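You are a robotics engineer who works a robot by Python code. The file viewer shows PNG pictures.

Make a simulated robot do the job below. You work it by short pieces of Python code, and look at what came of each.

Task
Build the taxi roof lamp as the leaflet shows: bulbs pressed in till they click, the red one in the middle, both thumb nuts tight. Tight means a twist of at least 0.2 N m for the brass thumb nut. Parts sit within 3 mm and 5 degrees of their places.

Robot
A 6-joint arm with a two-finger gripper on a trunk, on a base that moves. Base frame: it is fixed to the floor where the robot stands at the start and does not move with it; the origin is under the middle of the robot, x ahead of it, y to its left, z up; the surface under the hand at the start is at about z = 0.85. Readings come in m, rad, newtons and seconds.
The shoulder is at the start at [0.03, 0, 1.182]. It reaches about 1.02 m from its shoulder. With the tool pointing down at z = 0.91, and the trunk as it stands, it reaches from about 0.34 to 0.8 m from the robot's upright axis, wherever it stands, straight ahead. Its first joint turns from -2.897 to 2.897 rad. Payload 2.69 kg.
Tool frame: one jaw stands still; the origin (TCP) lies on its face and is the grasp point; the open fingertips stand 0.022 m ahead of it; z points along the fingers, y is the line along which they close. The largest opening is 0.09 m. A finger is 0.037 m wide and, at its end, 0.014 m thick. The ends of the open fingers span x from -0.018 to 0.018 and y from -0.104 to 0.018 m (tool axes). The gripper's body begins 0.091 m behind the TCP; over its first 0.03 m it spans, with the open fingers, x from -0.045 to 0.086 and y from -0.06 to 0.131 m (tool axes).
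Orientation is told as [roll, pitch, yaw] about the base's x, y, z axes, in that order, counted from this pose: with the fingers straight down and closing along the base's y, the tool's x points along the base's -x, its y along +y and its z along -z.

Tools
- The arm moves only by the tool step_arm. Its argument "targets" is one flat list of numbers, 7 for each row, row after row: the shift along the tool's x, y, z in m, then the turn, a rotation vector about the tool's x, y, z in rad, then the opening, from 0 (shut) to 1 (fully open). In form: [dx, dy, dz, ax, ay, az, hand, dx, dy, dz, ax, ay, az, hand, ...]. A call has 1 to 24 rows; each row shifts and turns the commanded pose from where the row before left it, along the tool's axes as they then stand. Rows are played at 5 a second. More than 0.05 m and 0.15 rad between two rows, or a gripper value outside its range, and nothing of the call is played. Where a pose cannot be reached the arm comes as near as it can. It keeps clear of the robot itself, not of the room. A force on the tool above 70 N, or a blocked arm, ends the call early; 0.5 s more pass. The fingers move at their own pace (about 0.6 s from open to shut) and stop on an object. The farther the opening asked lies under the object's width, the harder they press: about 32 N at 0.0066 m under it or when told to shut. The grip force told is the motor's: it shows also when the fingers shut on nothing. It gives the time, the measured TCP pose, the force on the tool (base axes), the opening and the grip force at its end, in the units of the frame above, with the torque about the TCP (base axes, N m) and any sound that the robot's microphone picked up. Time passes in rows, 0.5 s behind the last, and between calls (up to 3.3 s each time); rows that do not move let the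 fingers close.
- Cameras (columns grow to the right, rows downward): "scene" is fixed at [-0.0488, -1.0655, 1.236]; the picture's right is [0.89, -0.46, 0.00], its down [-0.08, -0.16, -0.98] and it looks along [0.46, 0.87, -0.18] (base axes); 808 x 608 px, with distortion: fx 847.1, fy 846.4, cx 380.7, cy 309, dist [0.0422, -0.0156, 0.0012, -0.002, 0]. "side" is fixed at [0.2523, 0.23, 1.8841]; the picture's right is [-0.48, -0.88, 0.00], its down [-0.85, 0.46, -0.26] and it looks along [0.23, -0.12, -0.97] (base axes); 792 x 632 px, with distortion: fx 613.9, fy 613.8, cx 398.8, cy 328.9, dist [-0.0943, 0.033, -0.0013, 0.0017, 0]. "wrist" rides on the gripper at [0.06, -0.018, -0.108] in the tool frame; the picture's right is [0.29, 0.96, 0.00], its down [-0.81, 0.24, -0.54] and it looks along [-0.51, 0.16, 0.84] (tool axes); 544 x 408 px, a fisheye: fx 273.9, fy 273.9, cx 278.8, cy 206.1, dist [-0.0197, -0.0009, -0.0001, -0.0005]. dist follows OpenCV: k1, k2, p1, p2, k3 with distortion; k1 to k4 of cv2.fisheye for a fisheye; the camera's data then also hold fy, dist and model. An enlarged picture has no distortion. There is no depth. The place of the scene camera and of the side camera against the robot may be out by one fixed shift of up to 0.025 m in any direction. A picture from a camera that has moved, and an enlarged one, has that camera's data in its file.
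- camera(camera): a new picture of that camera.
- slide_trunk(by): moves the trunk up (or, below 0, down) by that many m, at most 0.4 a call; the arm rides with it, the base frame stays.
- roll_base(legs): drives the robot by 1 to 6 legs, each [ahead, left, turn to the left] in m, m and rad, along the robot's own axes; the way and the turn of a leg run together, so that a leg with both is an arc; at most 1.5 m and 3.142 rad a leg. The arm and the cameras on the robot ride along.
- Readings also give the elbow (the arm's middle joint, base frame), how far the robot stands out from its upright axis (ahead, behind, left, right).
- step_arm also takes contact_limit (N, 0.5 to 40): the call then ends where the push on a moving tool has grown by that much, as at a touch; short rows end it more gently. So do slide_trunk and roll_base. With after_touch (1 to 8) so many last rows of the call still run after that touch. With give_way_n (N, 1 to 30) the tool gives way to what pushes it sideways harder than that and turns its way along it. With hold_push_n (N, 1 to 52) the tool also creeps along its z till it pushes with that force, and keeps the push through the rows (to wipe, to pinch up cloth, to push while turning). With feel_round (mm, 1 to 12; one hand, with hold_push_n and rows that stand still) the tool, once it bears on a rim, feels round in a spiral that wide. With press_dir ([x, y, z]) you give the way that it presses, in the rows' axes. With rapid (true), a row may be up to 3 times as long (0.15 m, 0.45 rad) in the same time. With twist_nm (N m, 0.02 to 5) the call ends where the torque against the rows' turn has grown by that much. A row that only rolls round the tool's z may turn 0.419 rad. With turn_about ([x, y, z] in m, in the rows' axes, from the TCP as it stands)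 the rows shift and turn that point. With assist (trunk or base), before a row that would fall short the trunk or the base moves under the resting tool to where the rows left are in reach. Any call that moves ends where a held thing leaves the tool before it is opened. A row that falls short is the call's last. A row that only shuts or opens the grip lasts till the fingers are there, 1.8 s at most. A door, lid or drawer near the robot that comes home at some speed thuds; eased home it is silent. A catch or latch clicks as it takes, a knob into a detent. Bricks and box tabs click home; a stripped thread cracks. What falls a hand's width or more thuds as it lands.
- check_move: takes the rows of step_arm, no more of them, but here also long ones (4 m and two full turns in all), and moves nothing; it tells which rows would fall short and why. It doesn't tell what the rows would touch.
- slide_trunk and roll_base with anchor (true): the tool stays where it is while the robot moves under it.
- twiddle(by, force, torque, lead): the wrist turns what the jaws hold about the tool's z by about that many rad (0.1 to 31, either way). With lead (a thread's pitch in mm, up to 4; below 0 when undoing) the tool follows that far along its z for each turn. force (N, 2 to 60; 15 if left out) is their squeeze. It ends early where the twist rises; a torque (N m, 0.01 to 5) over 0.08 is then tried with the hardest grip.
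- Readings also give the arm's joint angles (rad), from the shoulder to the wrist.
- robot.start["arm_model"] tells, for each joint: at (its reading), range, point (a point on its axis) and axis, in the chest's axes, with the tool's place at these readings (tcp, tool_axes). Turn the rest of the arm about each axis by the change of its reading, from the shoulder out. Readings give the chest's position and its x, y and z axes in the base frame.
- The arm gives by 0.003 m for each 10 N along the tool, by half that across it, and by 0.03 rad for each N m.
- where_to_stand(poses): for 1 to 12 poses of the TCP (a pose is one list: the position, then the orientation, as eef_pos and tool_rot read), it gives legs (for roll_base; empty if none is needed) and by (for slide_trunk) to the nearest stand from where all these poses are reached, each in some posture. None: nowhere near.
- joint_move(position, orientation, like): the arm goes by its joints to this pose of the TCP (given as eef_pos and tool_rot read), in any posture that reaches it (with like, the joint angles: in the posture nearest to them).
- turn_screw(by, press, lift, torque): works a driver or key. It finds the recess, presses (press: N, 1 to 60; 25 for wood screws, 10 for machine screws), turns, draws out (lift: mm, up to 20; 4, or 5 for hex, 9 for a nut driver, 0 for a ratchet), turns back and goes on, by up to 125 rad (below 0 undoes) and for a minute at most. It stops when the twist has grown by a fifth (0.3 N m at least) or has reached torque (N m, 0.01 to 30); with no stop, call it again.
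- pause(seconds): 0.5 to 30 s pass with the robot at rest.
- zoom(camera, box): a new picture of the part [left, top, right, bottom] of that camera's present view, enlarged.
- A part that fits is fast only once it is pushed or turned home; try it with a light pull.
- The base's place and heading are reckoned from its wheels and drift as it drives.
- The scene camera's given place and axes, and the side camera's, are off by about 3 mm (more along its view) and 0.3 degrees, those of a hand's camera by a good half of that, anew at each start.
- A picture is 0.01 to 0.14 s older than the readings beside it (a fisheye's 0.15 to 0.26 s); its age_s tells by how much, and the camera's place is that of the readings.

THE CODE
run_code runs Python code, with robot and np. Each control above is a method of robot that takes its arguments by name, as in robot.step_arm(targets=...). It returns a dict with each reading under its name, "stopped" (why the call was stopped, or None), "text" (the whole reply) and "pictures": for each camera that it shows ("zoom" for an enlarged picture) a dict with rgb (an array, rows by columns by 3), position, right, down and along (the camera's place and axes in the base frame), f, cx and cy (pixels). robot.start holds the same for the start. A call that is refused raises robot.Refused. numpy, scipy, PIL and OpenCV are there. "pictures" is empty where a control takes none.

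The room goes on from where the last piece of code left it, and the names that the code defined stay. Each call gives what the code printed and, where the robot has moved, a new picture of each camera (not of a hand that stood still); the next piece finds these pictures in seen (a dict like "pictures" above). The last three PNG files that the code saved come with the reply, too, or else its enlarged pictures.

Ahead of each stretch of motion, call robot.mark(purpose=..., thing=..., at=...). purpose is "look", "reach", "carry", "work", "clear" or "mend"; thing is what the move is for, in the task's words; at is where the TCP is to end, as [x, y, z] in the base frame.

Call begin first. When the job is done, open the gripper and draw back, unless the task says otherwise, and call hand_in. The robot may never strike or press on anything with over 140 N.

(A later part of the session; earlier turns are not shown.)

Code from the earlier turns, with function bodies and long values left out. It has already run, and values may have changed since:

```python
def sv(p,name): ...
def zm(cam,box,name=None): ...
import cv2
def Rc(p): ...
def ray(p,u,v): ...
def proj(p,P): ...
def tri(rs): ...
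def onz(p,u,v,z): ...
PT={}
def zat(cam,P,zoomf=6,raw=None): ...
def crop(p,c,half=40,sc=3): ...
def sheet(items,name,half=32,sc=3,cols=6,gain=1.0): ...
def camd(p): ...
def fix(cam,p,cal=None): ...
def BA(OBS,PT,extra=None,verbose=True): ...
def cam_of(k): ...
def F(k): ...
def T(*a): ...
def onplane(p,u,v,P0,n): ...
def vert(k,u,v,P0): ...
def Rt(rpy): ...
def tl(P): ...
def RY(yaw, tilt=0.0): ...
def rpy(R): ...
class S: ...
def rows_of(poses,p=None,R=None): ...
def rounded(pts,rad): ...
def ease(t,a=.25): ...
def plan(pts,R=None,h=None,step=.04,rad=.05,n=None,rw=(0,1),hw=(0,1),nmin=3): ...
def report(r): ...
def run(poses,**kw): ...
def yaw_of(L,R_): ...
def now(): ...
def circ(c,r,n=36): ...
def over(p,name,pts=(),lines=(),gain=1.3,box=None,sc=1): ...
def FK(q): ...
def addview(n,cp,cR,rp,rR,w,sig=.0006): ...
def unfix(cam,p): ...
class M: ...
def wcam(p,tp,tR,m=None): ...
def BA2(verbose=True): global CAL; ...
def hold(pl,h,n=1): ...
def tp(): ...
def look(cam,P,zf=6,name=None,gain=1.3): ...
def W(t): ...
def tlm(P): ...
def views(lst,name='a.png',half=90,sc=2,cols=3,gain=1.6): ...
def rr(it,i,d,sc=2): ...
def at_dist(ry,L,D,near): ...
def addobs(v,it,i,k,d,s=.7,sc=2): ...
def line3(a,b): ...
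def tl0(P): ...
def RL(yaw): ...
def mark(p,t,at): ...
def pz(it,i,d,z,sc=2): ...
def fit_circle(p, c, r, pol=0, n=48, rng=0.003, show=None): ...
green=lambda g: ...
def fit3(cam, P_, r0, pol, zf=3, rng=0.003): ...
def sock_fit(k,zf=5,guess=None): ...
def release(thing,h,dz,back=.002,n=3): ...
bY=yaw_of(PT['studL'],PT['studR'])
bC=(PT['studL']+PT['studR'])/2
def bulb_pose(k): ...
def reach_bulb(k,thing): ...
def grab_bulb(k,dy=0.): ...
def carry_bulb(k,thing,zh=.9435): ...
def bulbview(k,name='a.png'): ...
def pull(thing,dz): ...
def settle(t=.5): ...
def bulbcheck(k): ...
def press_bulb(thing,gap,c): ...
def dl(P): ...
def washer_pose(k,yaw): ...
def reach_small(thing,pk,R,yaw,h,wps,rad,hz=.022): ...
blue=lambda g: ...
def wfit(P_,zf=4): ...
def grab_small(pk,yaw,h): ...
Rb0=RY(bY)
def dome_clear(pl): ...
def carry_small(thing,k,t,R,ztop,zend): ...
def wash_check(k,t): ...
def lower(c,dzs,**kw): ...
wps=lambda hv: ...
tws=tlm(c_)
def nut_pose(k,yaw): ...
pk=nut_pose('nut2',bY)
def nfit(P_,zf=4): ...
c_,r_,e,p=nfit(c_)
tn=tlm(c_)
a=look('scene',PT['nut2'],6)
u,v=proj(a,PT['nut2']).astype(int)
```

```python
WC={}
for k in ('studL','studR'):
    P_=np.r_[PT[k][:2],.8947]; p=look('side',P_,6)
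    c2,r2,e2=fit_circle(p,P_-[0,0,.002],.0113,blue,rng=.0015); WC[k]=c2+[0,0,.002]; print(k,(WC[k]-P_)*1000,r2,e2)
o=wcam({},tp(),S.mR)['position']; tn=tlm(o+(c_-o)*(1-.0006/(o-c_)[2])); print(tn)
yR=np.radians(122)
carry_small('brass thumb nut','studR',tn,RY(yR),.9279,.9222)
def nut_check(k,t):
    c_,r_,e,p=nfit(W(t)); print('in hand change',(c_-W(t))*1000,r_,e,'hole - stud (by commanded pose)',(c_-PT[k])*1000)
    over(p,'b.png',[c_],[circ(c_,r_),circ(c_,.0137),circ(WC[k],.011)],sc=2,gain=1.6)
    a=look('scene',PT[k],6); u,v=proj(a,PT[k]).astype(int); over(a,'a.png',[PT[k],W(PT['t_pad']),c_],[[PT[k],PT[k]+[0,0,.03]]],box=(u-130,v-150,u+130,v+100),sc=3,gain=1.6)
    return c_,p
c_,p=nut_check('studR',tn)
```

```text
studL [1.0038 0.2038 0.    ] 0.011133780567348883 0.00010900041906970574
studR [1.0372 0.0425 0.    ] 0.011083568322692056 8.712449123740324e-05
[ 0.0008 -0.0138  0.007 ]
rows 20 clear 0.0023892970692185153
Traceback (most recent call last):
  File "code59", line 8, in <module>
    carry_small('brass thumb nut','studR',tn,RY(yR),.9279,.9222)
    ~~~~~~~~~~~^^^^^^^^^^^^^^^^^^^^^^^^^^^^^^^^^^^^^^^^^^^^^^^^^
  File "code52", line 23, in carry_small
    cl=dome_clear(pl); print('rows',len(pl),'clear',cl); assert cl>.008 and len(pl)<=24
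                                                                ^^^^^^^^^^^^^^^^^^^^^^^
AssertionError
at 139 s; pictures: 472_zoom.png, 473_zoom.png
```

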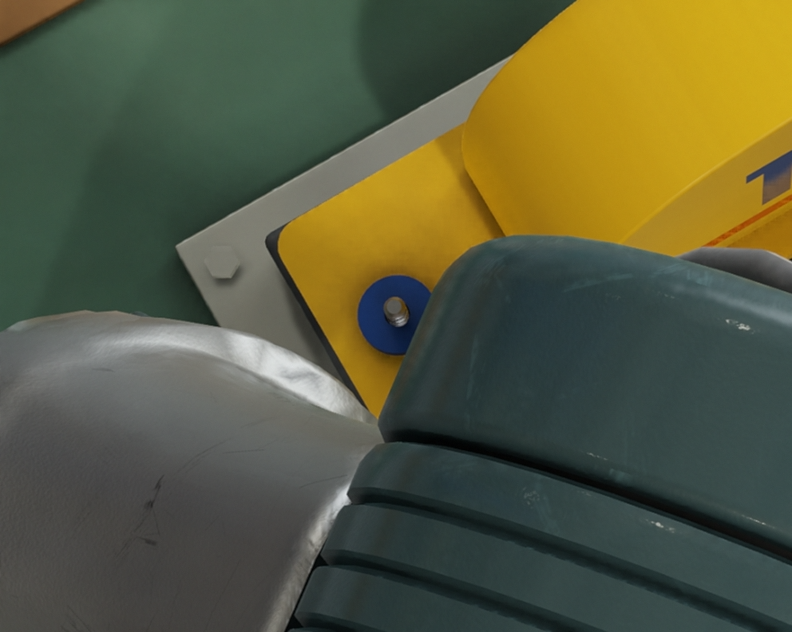

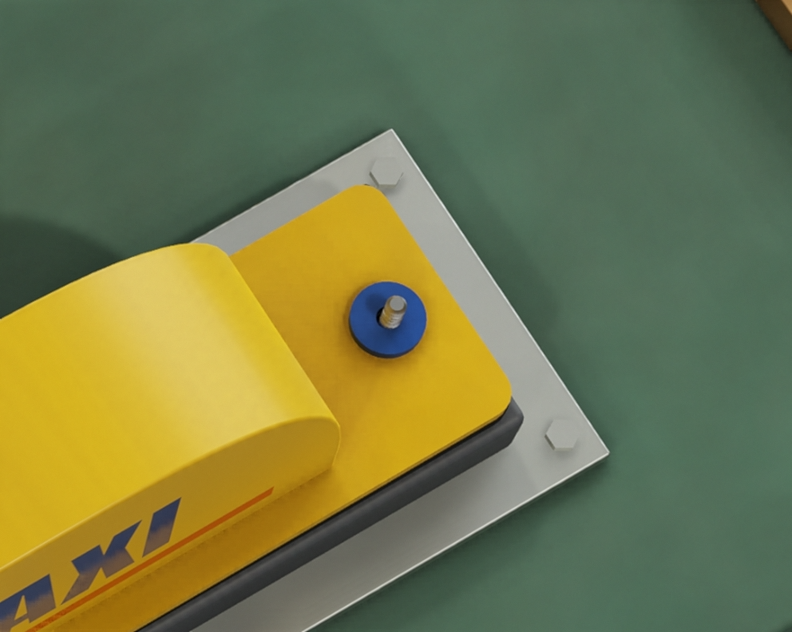

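```python
from scipy.spatial import cKDTree
for k in ('studL','studR'):
    P_=np.r_[PT[k][:2],.8947]; p=look('side',P_,6)
    c2,r2,e2=fit_circle(p,P_,.0111,lambda g:-g[:,2],rng=.0012); WC[k]=c2; print(k,(WC[k]-P_)*1000,r2,e2)
prof=np.array([(.0975,0),(.097,.03),(.0952,.044),(.089,.062),(.0804,.076),(.058,.095),(.026,.105),(0,.107)]); t=np.linspace(0,7,160)
DT=cKDTree([np.r_[bC[:2],.8907]+Rb0@[s*x,y,-z] for s in (1,-1) for x,z in zip(np.interp(t,range(8),prof[:,0]),np.interp(t,range(8),prof[:,1])) for y in np.linspace(-.029,.029,40)])
def hand_pts(op):
    th=np.arcsin((op-.0425)/.088); tt=np.array([-np.sin(th),np.cos(th)]); nn=np.array([np.cos(th),np.sin(th)])
    mv=[[x,*(np.array([-.0481,-.0827])+a*tt+b*nn)] for x in (-.0185,0,.0185) for a,b in [(.101,0),(.094,-.013),(.08,-.012),(.06,-.012),(.04,-.012),(.02,-.012),(0,-.013)]]
    fx=[[x,y,z] for z in (.022,.01,0,-.015,-.03) for x,y in [(.016,0),(.016,.01),(-.005,.018),(-.016,.0145),(-.016,0)]]+[[x,y,z] for z in (-.032,-.05,-.07,-.09) for x in (-.018,0,.018) for y in (0,.024)]
    gr=[[x,y,-.081] for x in np.linspace(-.036,.036,9) for y in np.linspace(.085,.131,7)]+[[x,y,-.075] for x in (-.018,0,.018) for y in (.09,.11,.13)]
    bd=[[x,y,-.091] for x in (-.045,0,.045) for y in (-.06,-.02,.03)]+[[.086,-.02,-.11],[.07,-.02,-.098]]
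    return dict(mov=np.array(mv),fix=np.array(fx),grey=np.array(gr),body=np.array(bd))
def dome_clear(pl):
    H=np.vstack(list(hand_pts(max(S.last['opening'],pl[-1][2]*.09)).values())); m=[]; prev=(S.p,S.R)
    for q,Q,_ in pl:
        for f in (.33,.67,1): m.append(DT.query((prev[0]+H@prev[1].T)*(1-f)+(q+H@Q.T)*f+M.d)[0].min())
        prev=(q,Q)
    return min(m)
for k,ys in (('studR',range(130,15,-8)),('studL',range(166,50,-8))):
    for y in ys:
        R=RY(np.radians(y)); q=np.r_[PT[k][:2],.9175]+R[:,1]*.0177
        print(k,y,{n:round(DT.query(q+H@R.T)[0].min()*1000,1) for n,H in hand_pts(.0335).items()})
```

```text
studL [0.8719 0.2298 0.    ] 0.011204738116552792 0.00010077159208104515
studR [0.7816 0.3927 0.    ] 0.011174540867072973 6.671088425420652e-05
studR 130 {'mov': np.float64(2.4), 'fix': np.float64(35.9), 'grey': np.float64(118.9), 'body': np.float64(27.7)}
studR 122 {'mov': np.float64(4.9), 'fix': np.float64(32.6), 'grey': np.float64(112.0), 'body': np.float64(28.4)}
studR 114 {'mov': np.float64(8.0), 'fix': np.float64(29.4), 'grey': np.float64(104.5), 'body': np.float64(30.0)}
studR 106 {'mov': np.float64(11.6), 'fix': np.float64(26.4), 'grey': np.float64(96.5), 'body': np.float64(32.3)}
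studR 98 {'mov': np.float64(16.0), 'fix': np.float64(23.6), 'grey': np.float64(88.4), 'body': np.float64(36.3)}
studR 90 {'mov': np.float64(19.9), 'fix': np.float64(20.7), 'grey': np.float64(80.0), 'body': np.float64(38.2)}
studR 82 {'mov': np.float64(22.9), 'fix': np.float64(16.3), 'grey': np.float64(70.6), 'body': np.float64(34.8)}
studR 74 {'mov': np.float64(26.3), 'fix': np.float64(12.5), 'grey': np.float64(60.1), 'body': np.float64(30.1)}
studR 66 {'mov': np.float64(29.8), 'fix': np.float64(9.2), 'grey': np.float64(49.1), 'body': np.float64(27.8)}
studR 58 {'mov': np.float64(33.5), 'fix': np.float64(6.4), 'grey': np.float64(37.3), 'body': np.float64(26.4)}
studR 50 {'mov': np.float64(37.3), 'fix': np.float64(3.5), 'grey': np.float64(24.3), 'body': np.float64(25.7)}
studR 42 {'mov': np.float64(41.1), 'fix': np.float64(1.5), 'grey': np.float64(10.7), 'body': np.float64(25.7)}
studR 34 {'mov': np.float64(44.9), 'fix': np.float64(0.2), 'grey': np.float64(2.6), 'body': np.float64(26.2)}
studR 26 {'mov': np.float64(48.5), 'fix': np.float64(0.6), 'grey': np.float64(0.9), 'body': np.float64(27.5)}
studR 18 {'mov': np.float64(51.8), 'fix': np.float64(0.6), 'grey': np.float64(1.0), 'body': np.float64(29.5)}
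studL 166 {'mov': np.float64(51.9), 'fix': np.float64(0.7), 'grey': np.float64(1.1), 'body': np.float64(29.6)}
studL 158 {'mov': np.float64(48.5), 'fix': np.float64(0.6), 'grey': np.float64(1.0), 'body': np.float64(27.5)}
studL 150 {'mov': np.float64(44.9), 'fix': np.float64(0.1), 'grey': np.float64(2.6), 'body': np.float64(26.3)}
studL 142 {'mov': np.float64(41.2), 'fix': np.float64(1.4), 'grey': np.float64(10.5), 'body': np.float64(25.7)}
studL 134 {'mov': np.float64(37.4), 'fix': np.float64(3.4), 'grey': np.float64(24.1), 'body': np.float64(25.7)}
studL 126 {'mov': np.float64(33.6), 'fix': np.float64(6.3), 'grey': np.float64(37.1), 'body': np.float64(26.4)}
studL 118 {'mov': np.float64(29.9), 'fix': np.float64(9.9), 'grey': np.float64(49.0), 'body': np.float64(27.7)}
studL 110 {'mov': np.float64(26.3), 'fix': np.float64(13.8), 'grey': np.float64(59.9), 'body': np.float64(30.1)}
studL 102 {'mov': np.float64(23.0), 'fix': np.float64(17.0), 'grey': np.float64(70.4), 'body': np.float64(31.0)}
studL 94 {'mov': np.float64(19.9), 'fix': np.float64(20.6), 'grey': np.float64(79.9), 'body': np.float64(30.6)}
studL 86 {'mov': np.float64(16.1), 'fix': np.float64(23.5), 'grey': np.float64(88.2), 'body': np.float64(30.6)}
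studL 78 {'mov': np.float64(11.7), 'fix': np.float64(26.3), 'grey': np.float64(96.4), 'body': np.float64(31.0)}
studL 70 {'mov': np.float64(8.0), 'fix': np.float64(29.4), 'grey': np.float64(104.4), 'body': np.float64(30.0)}
studL 62 {'mov': np.float64(4.9), 'fix': np.float64(32.6), 'grey': np.float64(111.9), 'body': np.float64(28.4)}
studL 54 {'mov': np.float64(2.4), 'fix': np.float64(35.9), 'grey': np.float64(118.8), 'body': np.float64(27.7)}
at 139 s; pictures: 474_zoom.png, 475_zoom.png
```

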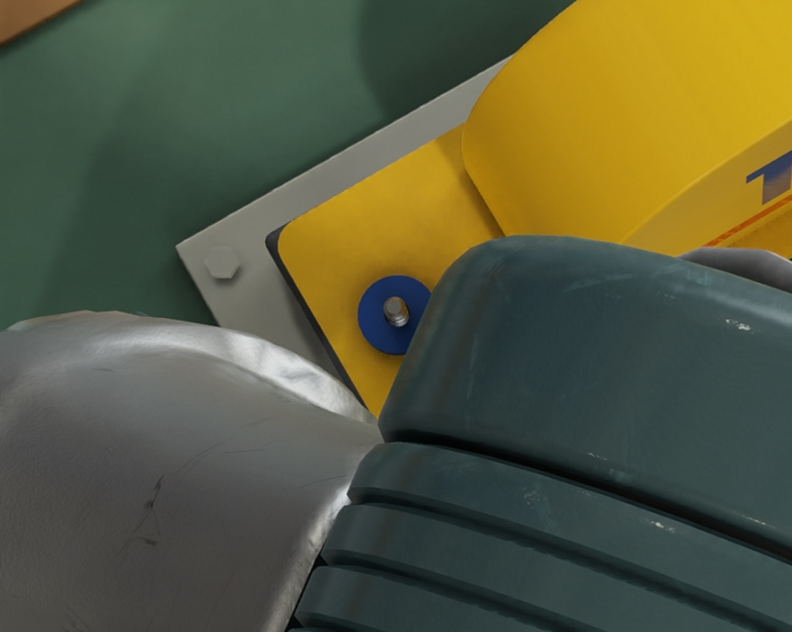

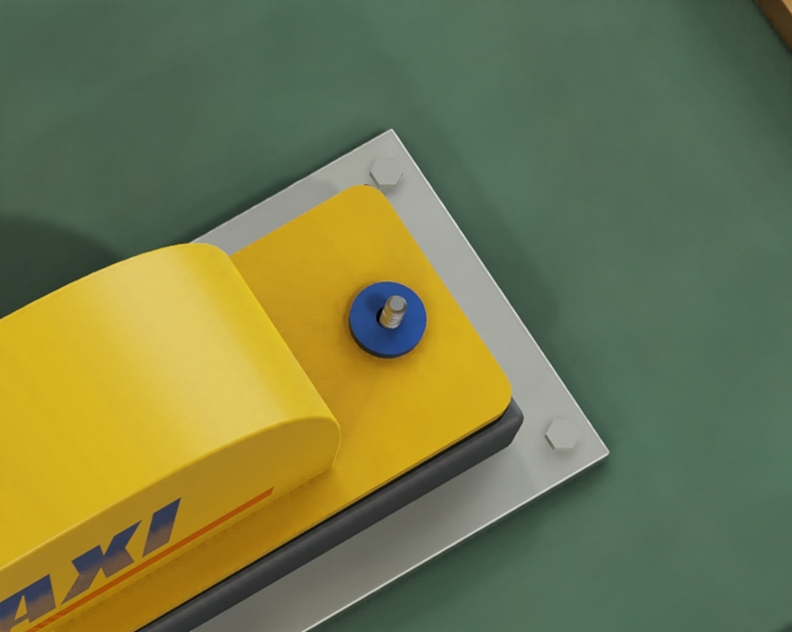

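```python
def carry_small(thing,k,t,R,ztop,zend):
    hv=np.r_[PT[k][:2],ztop]-R@t-M.d
    if k=='studR': pl=plan([S.p+[0,0,.05],np.r_[S.p[0]*.7+hv[0]*.3,.22,1.037],np.r_[hv[0],hv[1]-.01,1.05],hv],R,rad=[.04,.11,.08],step=.036,rw=(.15,.85))
    else: pl=plan([S.p+[0,0,.085],hv+[0,.002,.028],hv],R,rad=[.06,.026],step=.028,rw=(.15,.85))
    cl=dome_clear(pl); print('rows',len(pl),'clear',cl); assert cl>.006 and len(pl)<=24
    mark('carry',thing,hv+[0,0,zend-ztop]); r=run(pl); settle(1.0)
carry_small('brass thumb nut','studR',tn,RY(yR),.9279,.9222)
def nut_check(k,t):
    c_,r_,e,p=nfit(W(t)); print('in hand change',(c_-W(t))*1000,r_,e,'hole - stud (by commanded pose)',(c_-PT[k])*1000)
    over(p,'b.png',[c_],[circ(c_,r_),circ(c_,.0137),circ(WC[k],.011)],sc=2,gain=1.6)
    a=look('scene',PT[k],6); u,v=proj(a,PT[k]).astype(int); over(a,'a.png',[PT[k],W(PT['t_pad']),c_],[[PT[k],PT[k]+[0,0,.03]]],box=(u-130,v-150,u+130,v+100),sc=3,gain=1.6)
    return c_,p
c_,p=nut_check('studR',tn)
```

```text
rows 22 clear 0.007083612210888313
clock: 144.1
eef_pos: [0.462, -0.0745, 0.9342]
tool_rot: [-0.001, 0.003, 2.125]
ft_force: [0.1, 1.5, -1.9]
torque: [-0.01, 0.02, 0.0]
opening: 0.0255
grip_force: 30.9
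joint angles: [0.169, 0.564, 0.0, 2.171, -0.005, 0.4, -2.292]
elbow: [0.2766, -0.043, 1.5033]
joints allow a turn about the tool's z of: [5.236, -0.698]
trunk travel left (down, up): [-0.251, 0.289]
robot x, y, heading: [-0.0011, -0.0024, -0.005]
stands out: [0.534, 0.27, 0.27, 0.27]
chest position: [0.0037, -0.0015, 1.1815]
chest axes: [[1.0, 0.0, -0.0029], [0.0, 1.0, 0.0004], [0.0029, -0.0004, 1.0]]
  meas-cmd mm [-0.2472  0.368  -1.074 ] rot mrad [-2.0195 -2.4335 -4.3002]
rest [0.4619, -0.0745, 0.9342] [-0.003, 0.003, 2.125] [0.2, -0.06, -0.49]
in hand change [-0.052  -0.0604  0.    ] 0.003258748350907552 4.768672270412974e-05 hole - stud (by commanded pose) [ 0.0054 -0.1191 20.556 ]
at 145 s; pictures: scene, wrist, side, b.png, a.png
```

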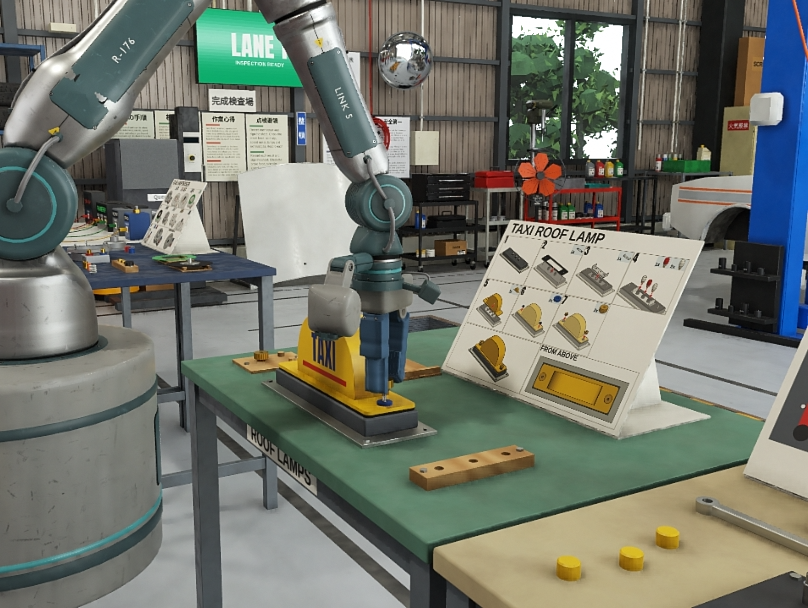

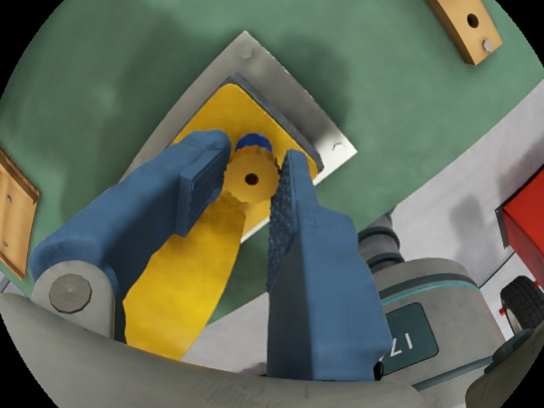

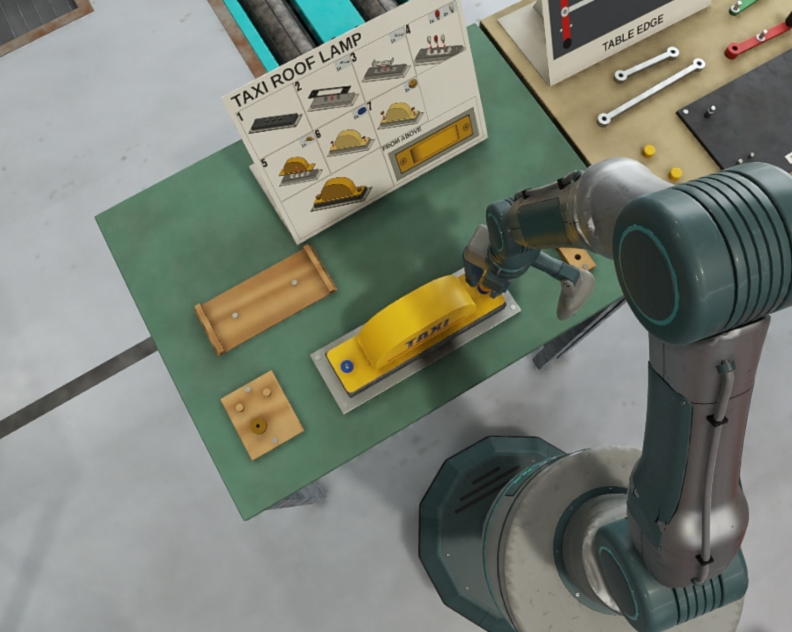

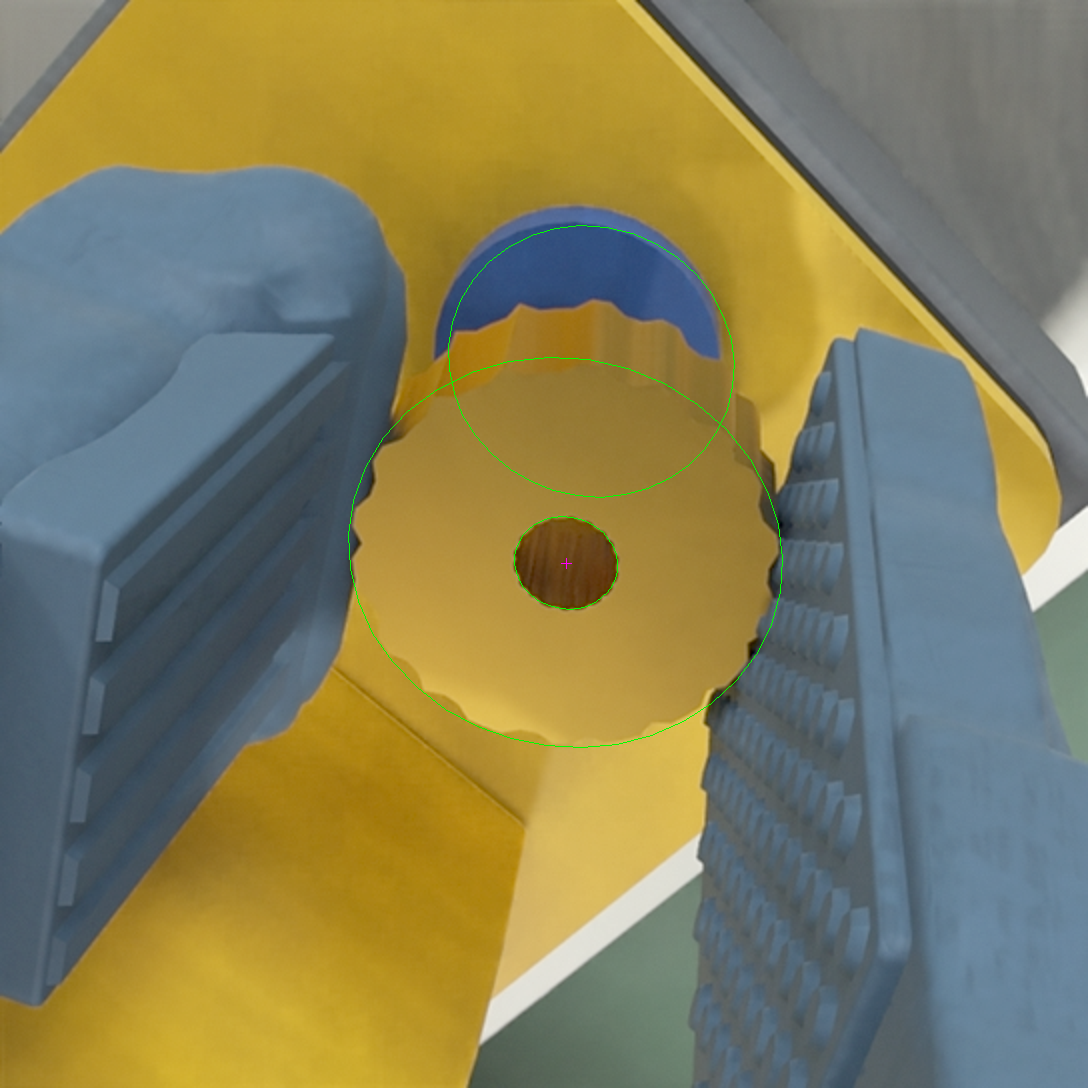

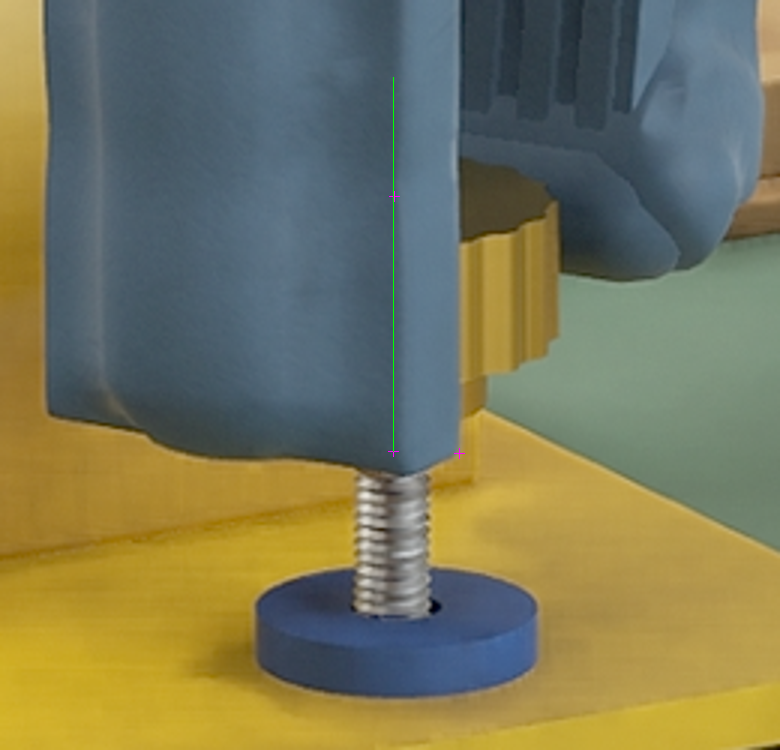

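```python
pA=S.p.copy(); z0=S.mp[2]
r=lower([.0009,.0003,0],[.0005,.002,.0035,.005,.006,.007,.008,.009],contact_limit=3)
settle(); c_,p=nut_check('studR',tn)
it=views([('piv','scene',W(PT['t_piv']),6),('pad','scene',W(PT['t_pad']),6)],name='c.png',cols=2)
```

```text
clock: 147.2
eef_pos: [0.4614, -0.0726, 0.9264]
tool_rot: [-0.003, 0.003, 2.125]
ft_force: [-0.2, 0.3, 0.6]
torque: [-0.01, 0.04, 0.01]
opening: 0.0255
grip_force: 31.7
joint angles: [0.168, 0.585, 0.0, 2.169, -0.003, 0.38, -2.29]
elbow: [0.2821, -0.0435, 1.4975]
joints allow a turn about the tool's z of: [5.236, -0.698]
trunk travel left (down, up): [-0.251, 0.289]
robot x, y, heading: [-0.0011, -0.0024, -0.005]
stands out: [0.534, 0.27, 0.27, 0.27]
chest position: [0.0037, -0.0015, 1.1815]
chest axes: [[1.0, 0.0, -0.0029], [0.0, 1.0, 0.0004], [0.0029, -0.0004, 1.0]]
  meas-cmd mm [-1.7472  1.968   0.126 ] rot mrad [-0.9633 -4.1318 -4.2972]
rest [0.4617, -0.0731, 0.926] [-0.003, 0.003, 2.125] [-0.17, -0.06, -0.79]
in hand change [-0.0621 -0.0524  0.    ] 0.003243573711103353 4.55511855753214e-05 hole - stud (by commanded pose) [ 0.8954  0.1888 11.556 ]
0 piv scene mm per sheet px 0.117
1 pad scene mm per sheet px 0.115
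at 148 s; pictures: scene, wrist, side, b.png, a.png, c.png
```

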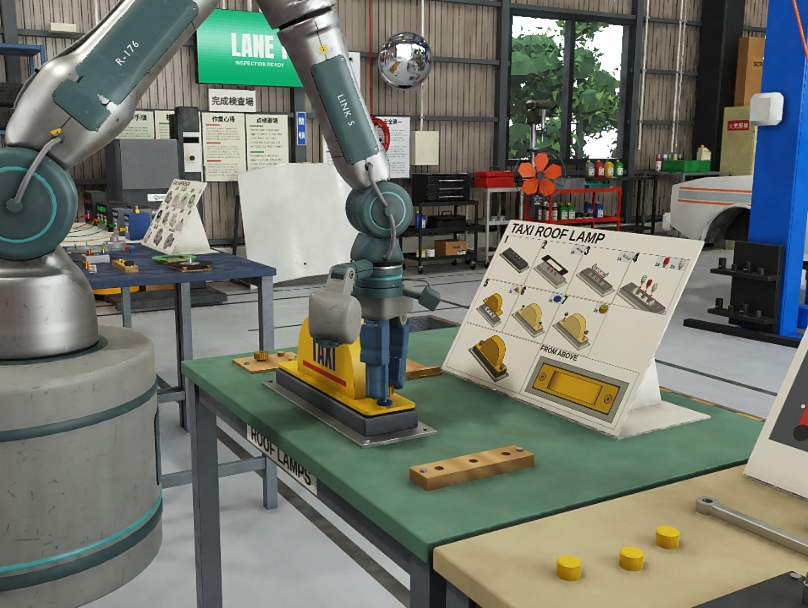

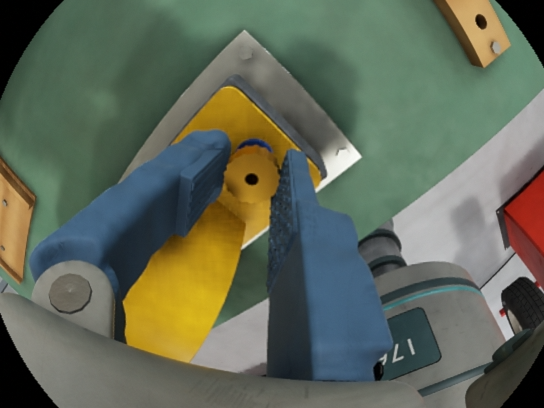

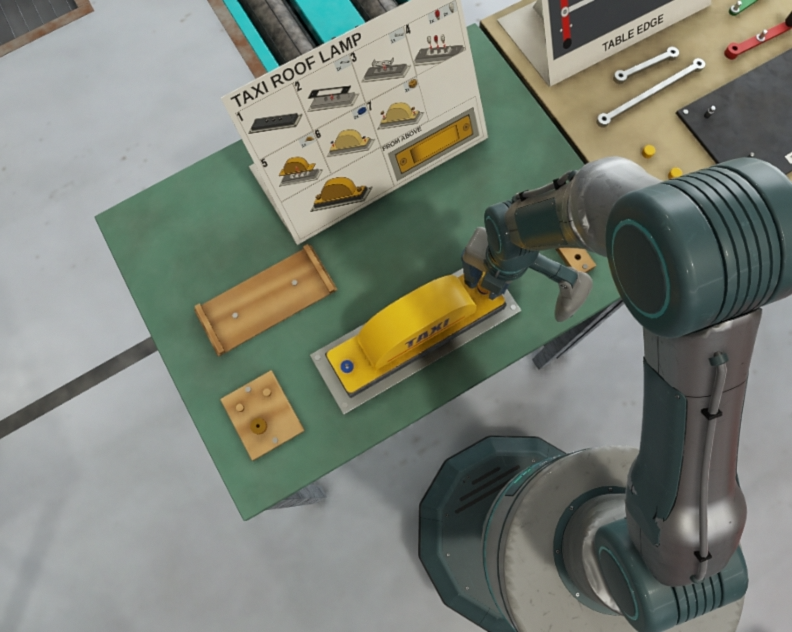

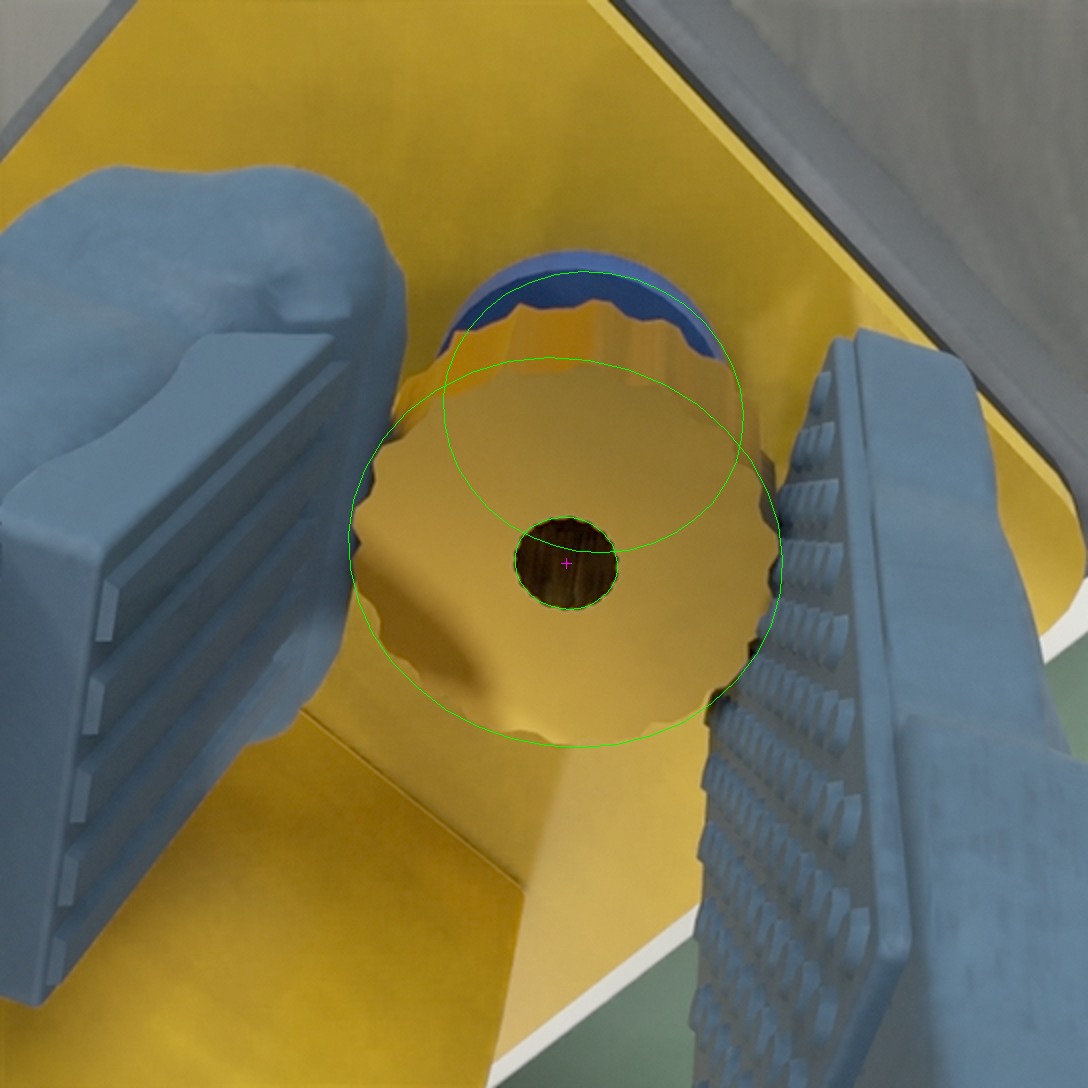

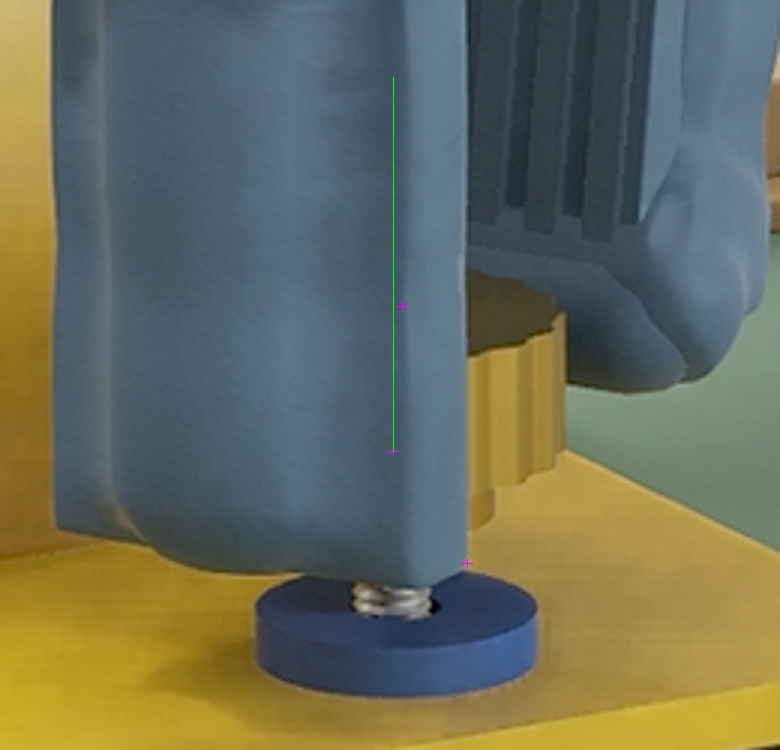

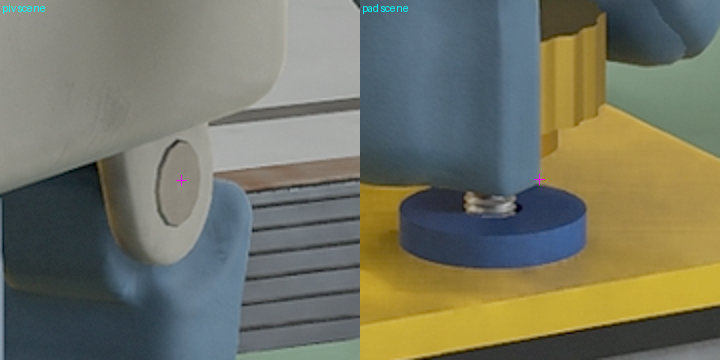

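```python
def pivot_dz():
    # true place of the hand against the commanded one, by matching the scene picture with a stored one
    pass
ref=look('scene',PT['studR'],6); pB=S.p.copy()
r=lower([0,0,0],[.0008,.0016,.0024,.0032,.004,.005,.006,.007,.008],contact_limit=3)
settle()
new=look('scene',PT['studR'],6)
def shift(ref,new,P_,hw=(45,25),rng=(12,45)):
    u,v=proj(ref,P_).round().astype(int)
    t=ref['rgb'][v-hw[1]:v+hw[1],u-hw[0]:u+hw[0]]; s=new['rgb'][v-hw[1]-rng[1]:v+hw[1]+rng[1],u-hw[0]-rng[0]:u+hw[0]+rng[0]]
    m=cv2.matchTemplate(cv2.resize(s,None,fx=3,fy=3),cv2.resize(t,None,fx=3,fy=3),cv2.TM_CCOEFF_NORMED); _,sc,_,l=cv2.minMaxLoc(m)
    k=((P_-ref['position'])@ref['along'])/ref['f']
    return (l[0]/3-rng[0])*k,-(l[1]/3-rng[1])*k/.97,sc
print(shift(ref,new,pB+M.d+S.R@[.016,.012,-.03]))
c_,p=nut_check('studR',tn)
```

```text
clock: 149.7
eef_pos: [0.4634, -0.0743, 0.9221]
tool_rot: [0.001, 0.003, 2.128]
ft_force: [0.2, 0.3, 0.4]
torque: [-0.05, 0.01, 0.04]
opening: 0.0255
grip_force: 31.8
joint angles: [0.168, 0.597, 0.0, 2.166, -0.007, 0.375, -2.288]
elbow: [0.2855, -0.043, 1.4947]
joints allow a turn about the tool's z of: [5.236, -0.698]
trunk travel left (down, up): [-0.251, 0.289]
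robot x, y, heading: [-0.0011, -0.0024, -0.005]
stands out: [0.535, 0.27, 0.27, 0.27]
chest position: [0.0037, -0.0015, 1.1816]
chest axes: [[1.0, 0.0, -0.0029], [0.0, 1.0, 0.0004], [0.0029, -0.0004, 1.0]]
stopped in row 7: the force on the tool changed by as much as was asked; the commanded pose now lies on the row's line, as far along as the tool got
  meas-cmd mm [0.2528 0.268  3.826 ] rot mrad [-3.0745 -0.7397 -1.3032]
rest [0.4634, -0.0743, 0.9221] [0.001, 0.003, 2.128] [0.38, 0.63, 1.16]
(np.float64(0.00022567828880513483), np.float64(-0.0037225284751362447), 0.9930846691131592)
in hand change [ 0.0072 -0.0362  0.    ] 0.0032357444210922995 5.005080043113852e-05 hole - stud (by commanded pose) [0.921  0.2264 3.5009]
at 150 s; pictures: scene, wrist, side, b.png, a.png
```

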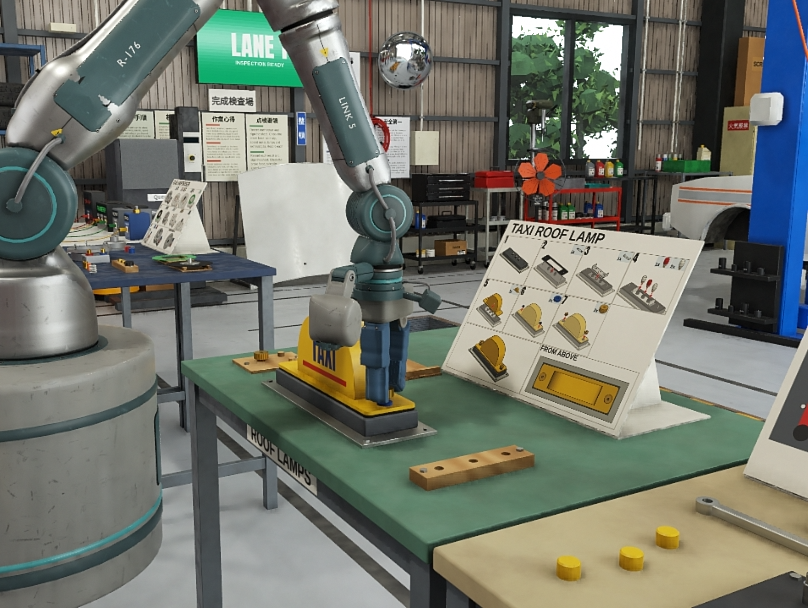

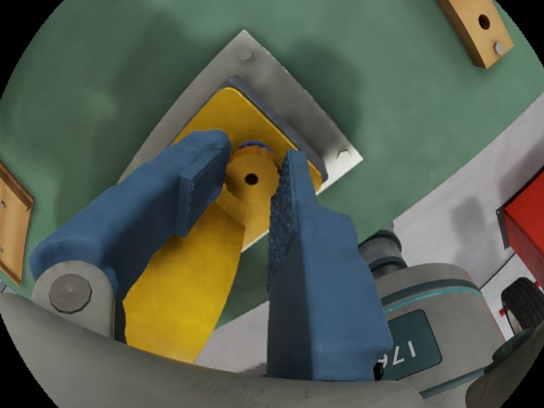

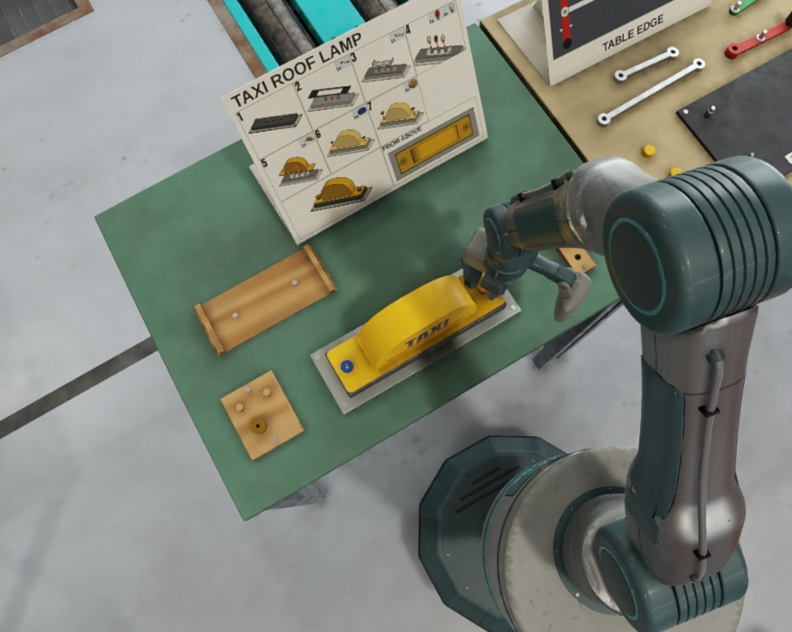

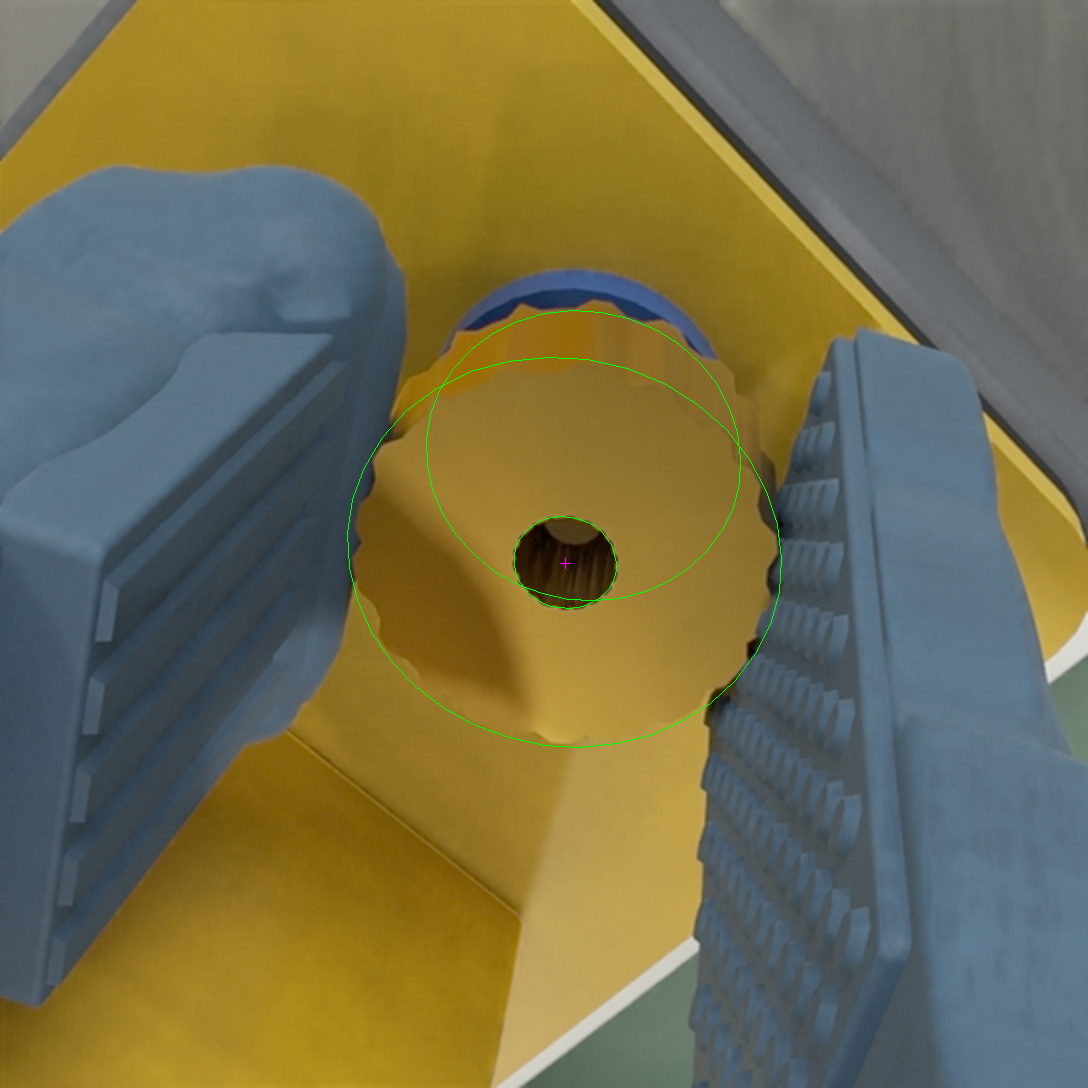

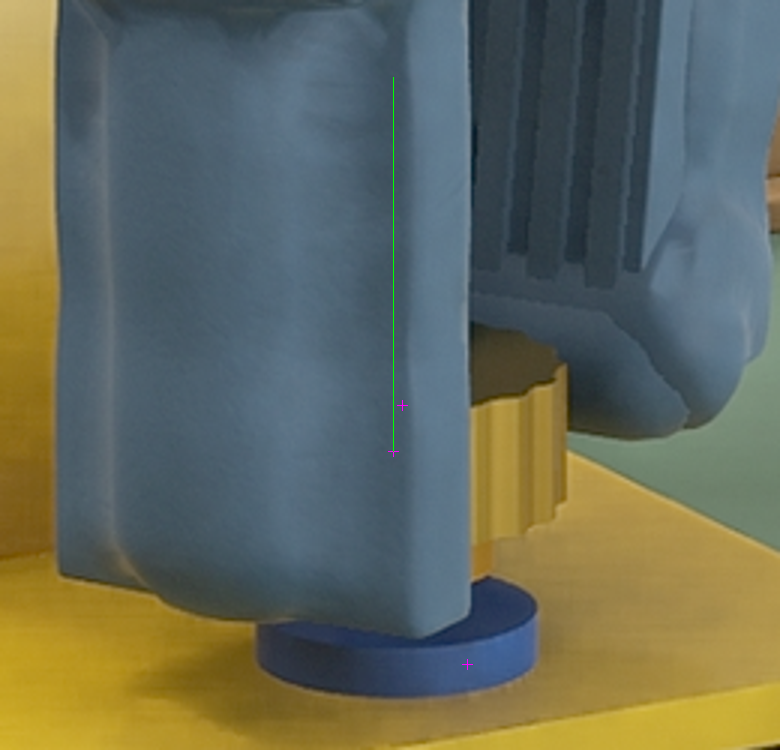

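```python
S.p=pB+[0,0,-.0039]
TA=np.array([0,-.0136,.012])
def run_about(poses,T,**kw):
    rows=rows_of(poses,S.p+S.R@T,S.R)
    r=robot.step_arm(targets=rows,turn_about=[float(x) for x in T],**kw)
    P_,R,h=poses[-1]; S.p,S.R,S.h=P_-R@T,R.copy(),h
    S.last=r; S.mp=np.array(r['eef_pos']); S.mR=Rt(r['tool_rot'])
    print('t',r['clock'],'yaw',round(np.degrees(r['tool_rot'][2]),1),'F',r['ft_force'],r.get('mean force'),'T',r['torque'],'op',r['opening'],r['grip_force'],'err',((S.mp-S.p)*1000).round(1),r['stopped'],[l for l in r['text'].split('\n') if 'heard' in l])
    return r
T1=np.array([tn[0],tn[1],.012]); AX=S.p+S.R@T1
HC=.0226/.09; HO=.0325/.09; STK=np.radians(76)
mark('work','brass thumb nut',S.p+[0,0,-.004])
ref=look('scene',PT['studR'],6)
AX=AX+[0,0,-.0006]
pl=[(AX,RY(yR-.1),S.h)]+[(AX,RY(yR-.1-(STK-.1)*f),S.h) for f in (.22,.5,.78,1)]
r=run_about(pl,T1,twist_nm=.15)
settle(); c_,p=nut_check('studR',tn)
```

```text
Traceback (most recent call last):
  File "code64", line 17, in <module>
    r=run_about(pl,T1,twist_nm=.15)
  File "code64", line 6, in run_about
    r=robot.step_arm(targets=rows,turn_about=[float(x) for x in T],**kw)
Refused: row 2 steps farther than a row can; nothing moved
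at 150 s; pictures: scene, wrist, side, 504_zoom.png
```

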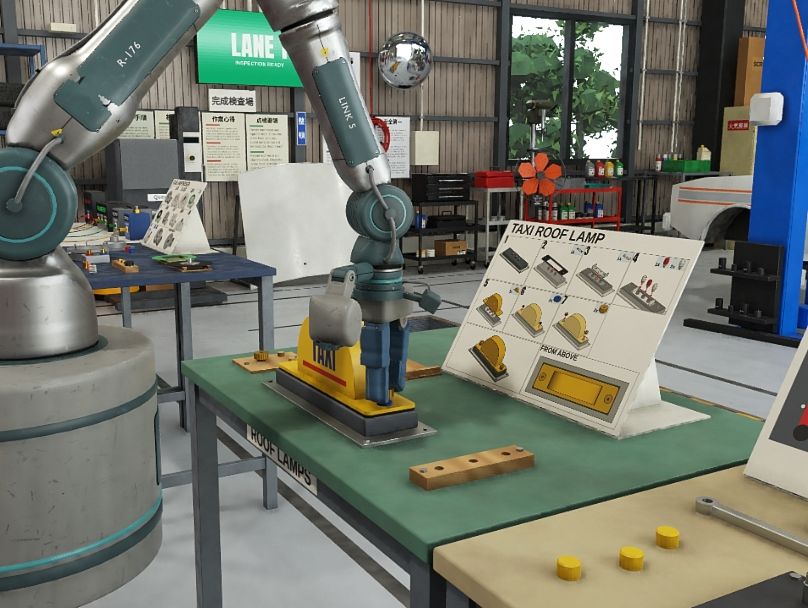

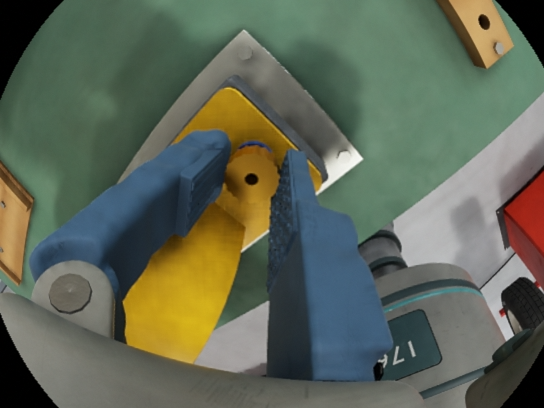

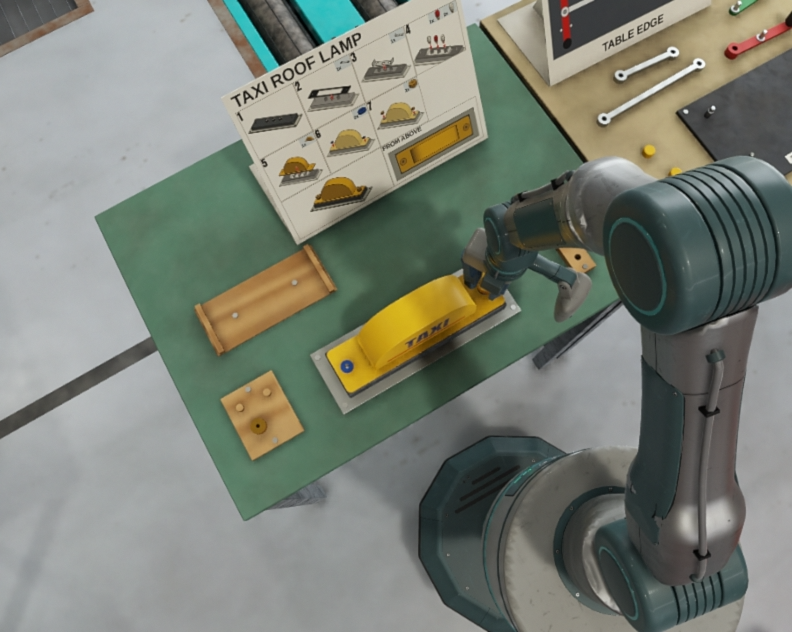

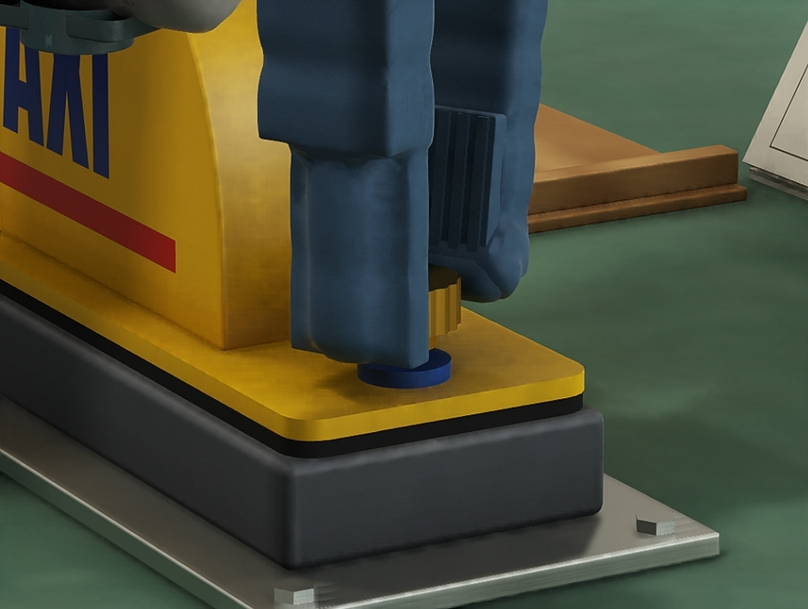

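```python
FR=np.cumsum([.08,.14,.148,.148,.148,.148,.148,.148,.14,.08]); FR=FR/FR[-1]
pl=[(AX,RY(yR-STK*f),S.h) for f in FR]
r=run_about(pl,T1,twist_nm=.15)
now(); c_,p=nut_check('studR',tn)
```

```text
t 152.5 yaw 45.8 F [0.8, -0.7, 1.2] None T [0.01, 0.03, 0.04] op 0.0255 31.2 err [-0.3 -0.2  1.1] None []
in hand change [-0.0271 -0.0526  0.    ] 0.003246839886459938 4.823560891374949e-05 hole - stud (by commanded pose) [0.8291 0.2155 7.0002]
at 152 s; pictures: scene, wrist, side, b.png, a.png
```

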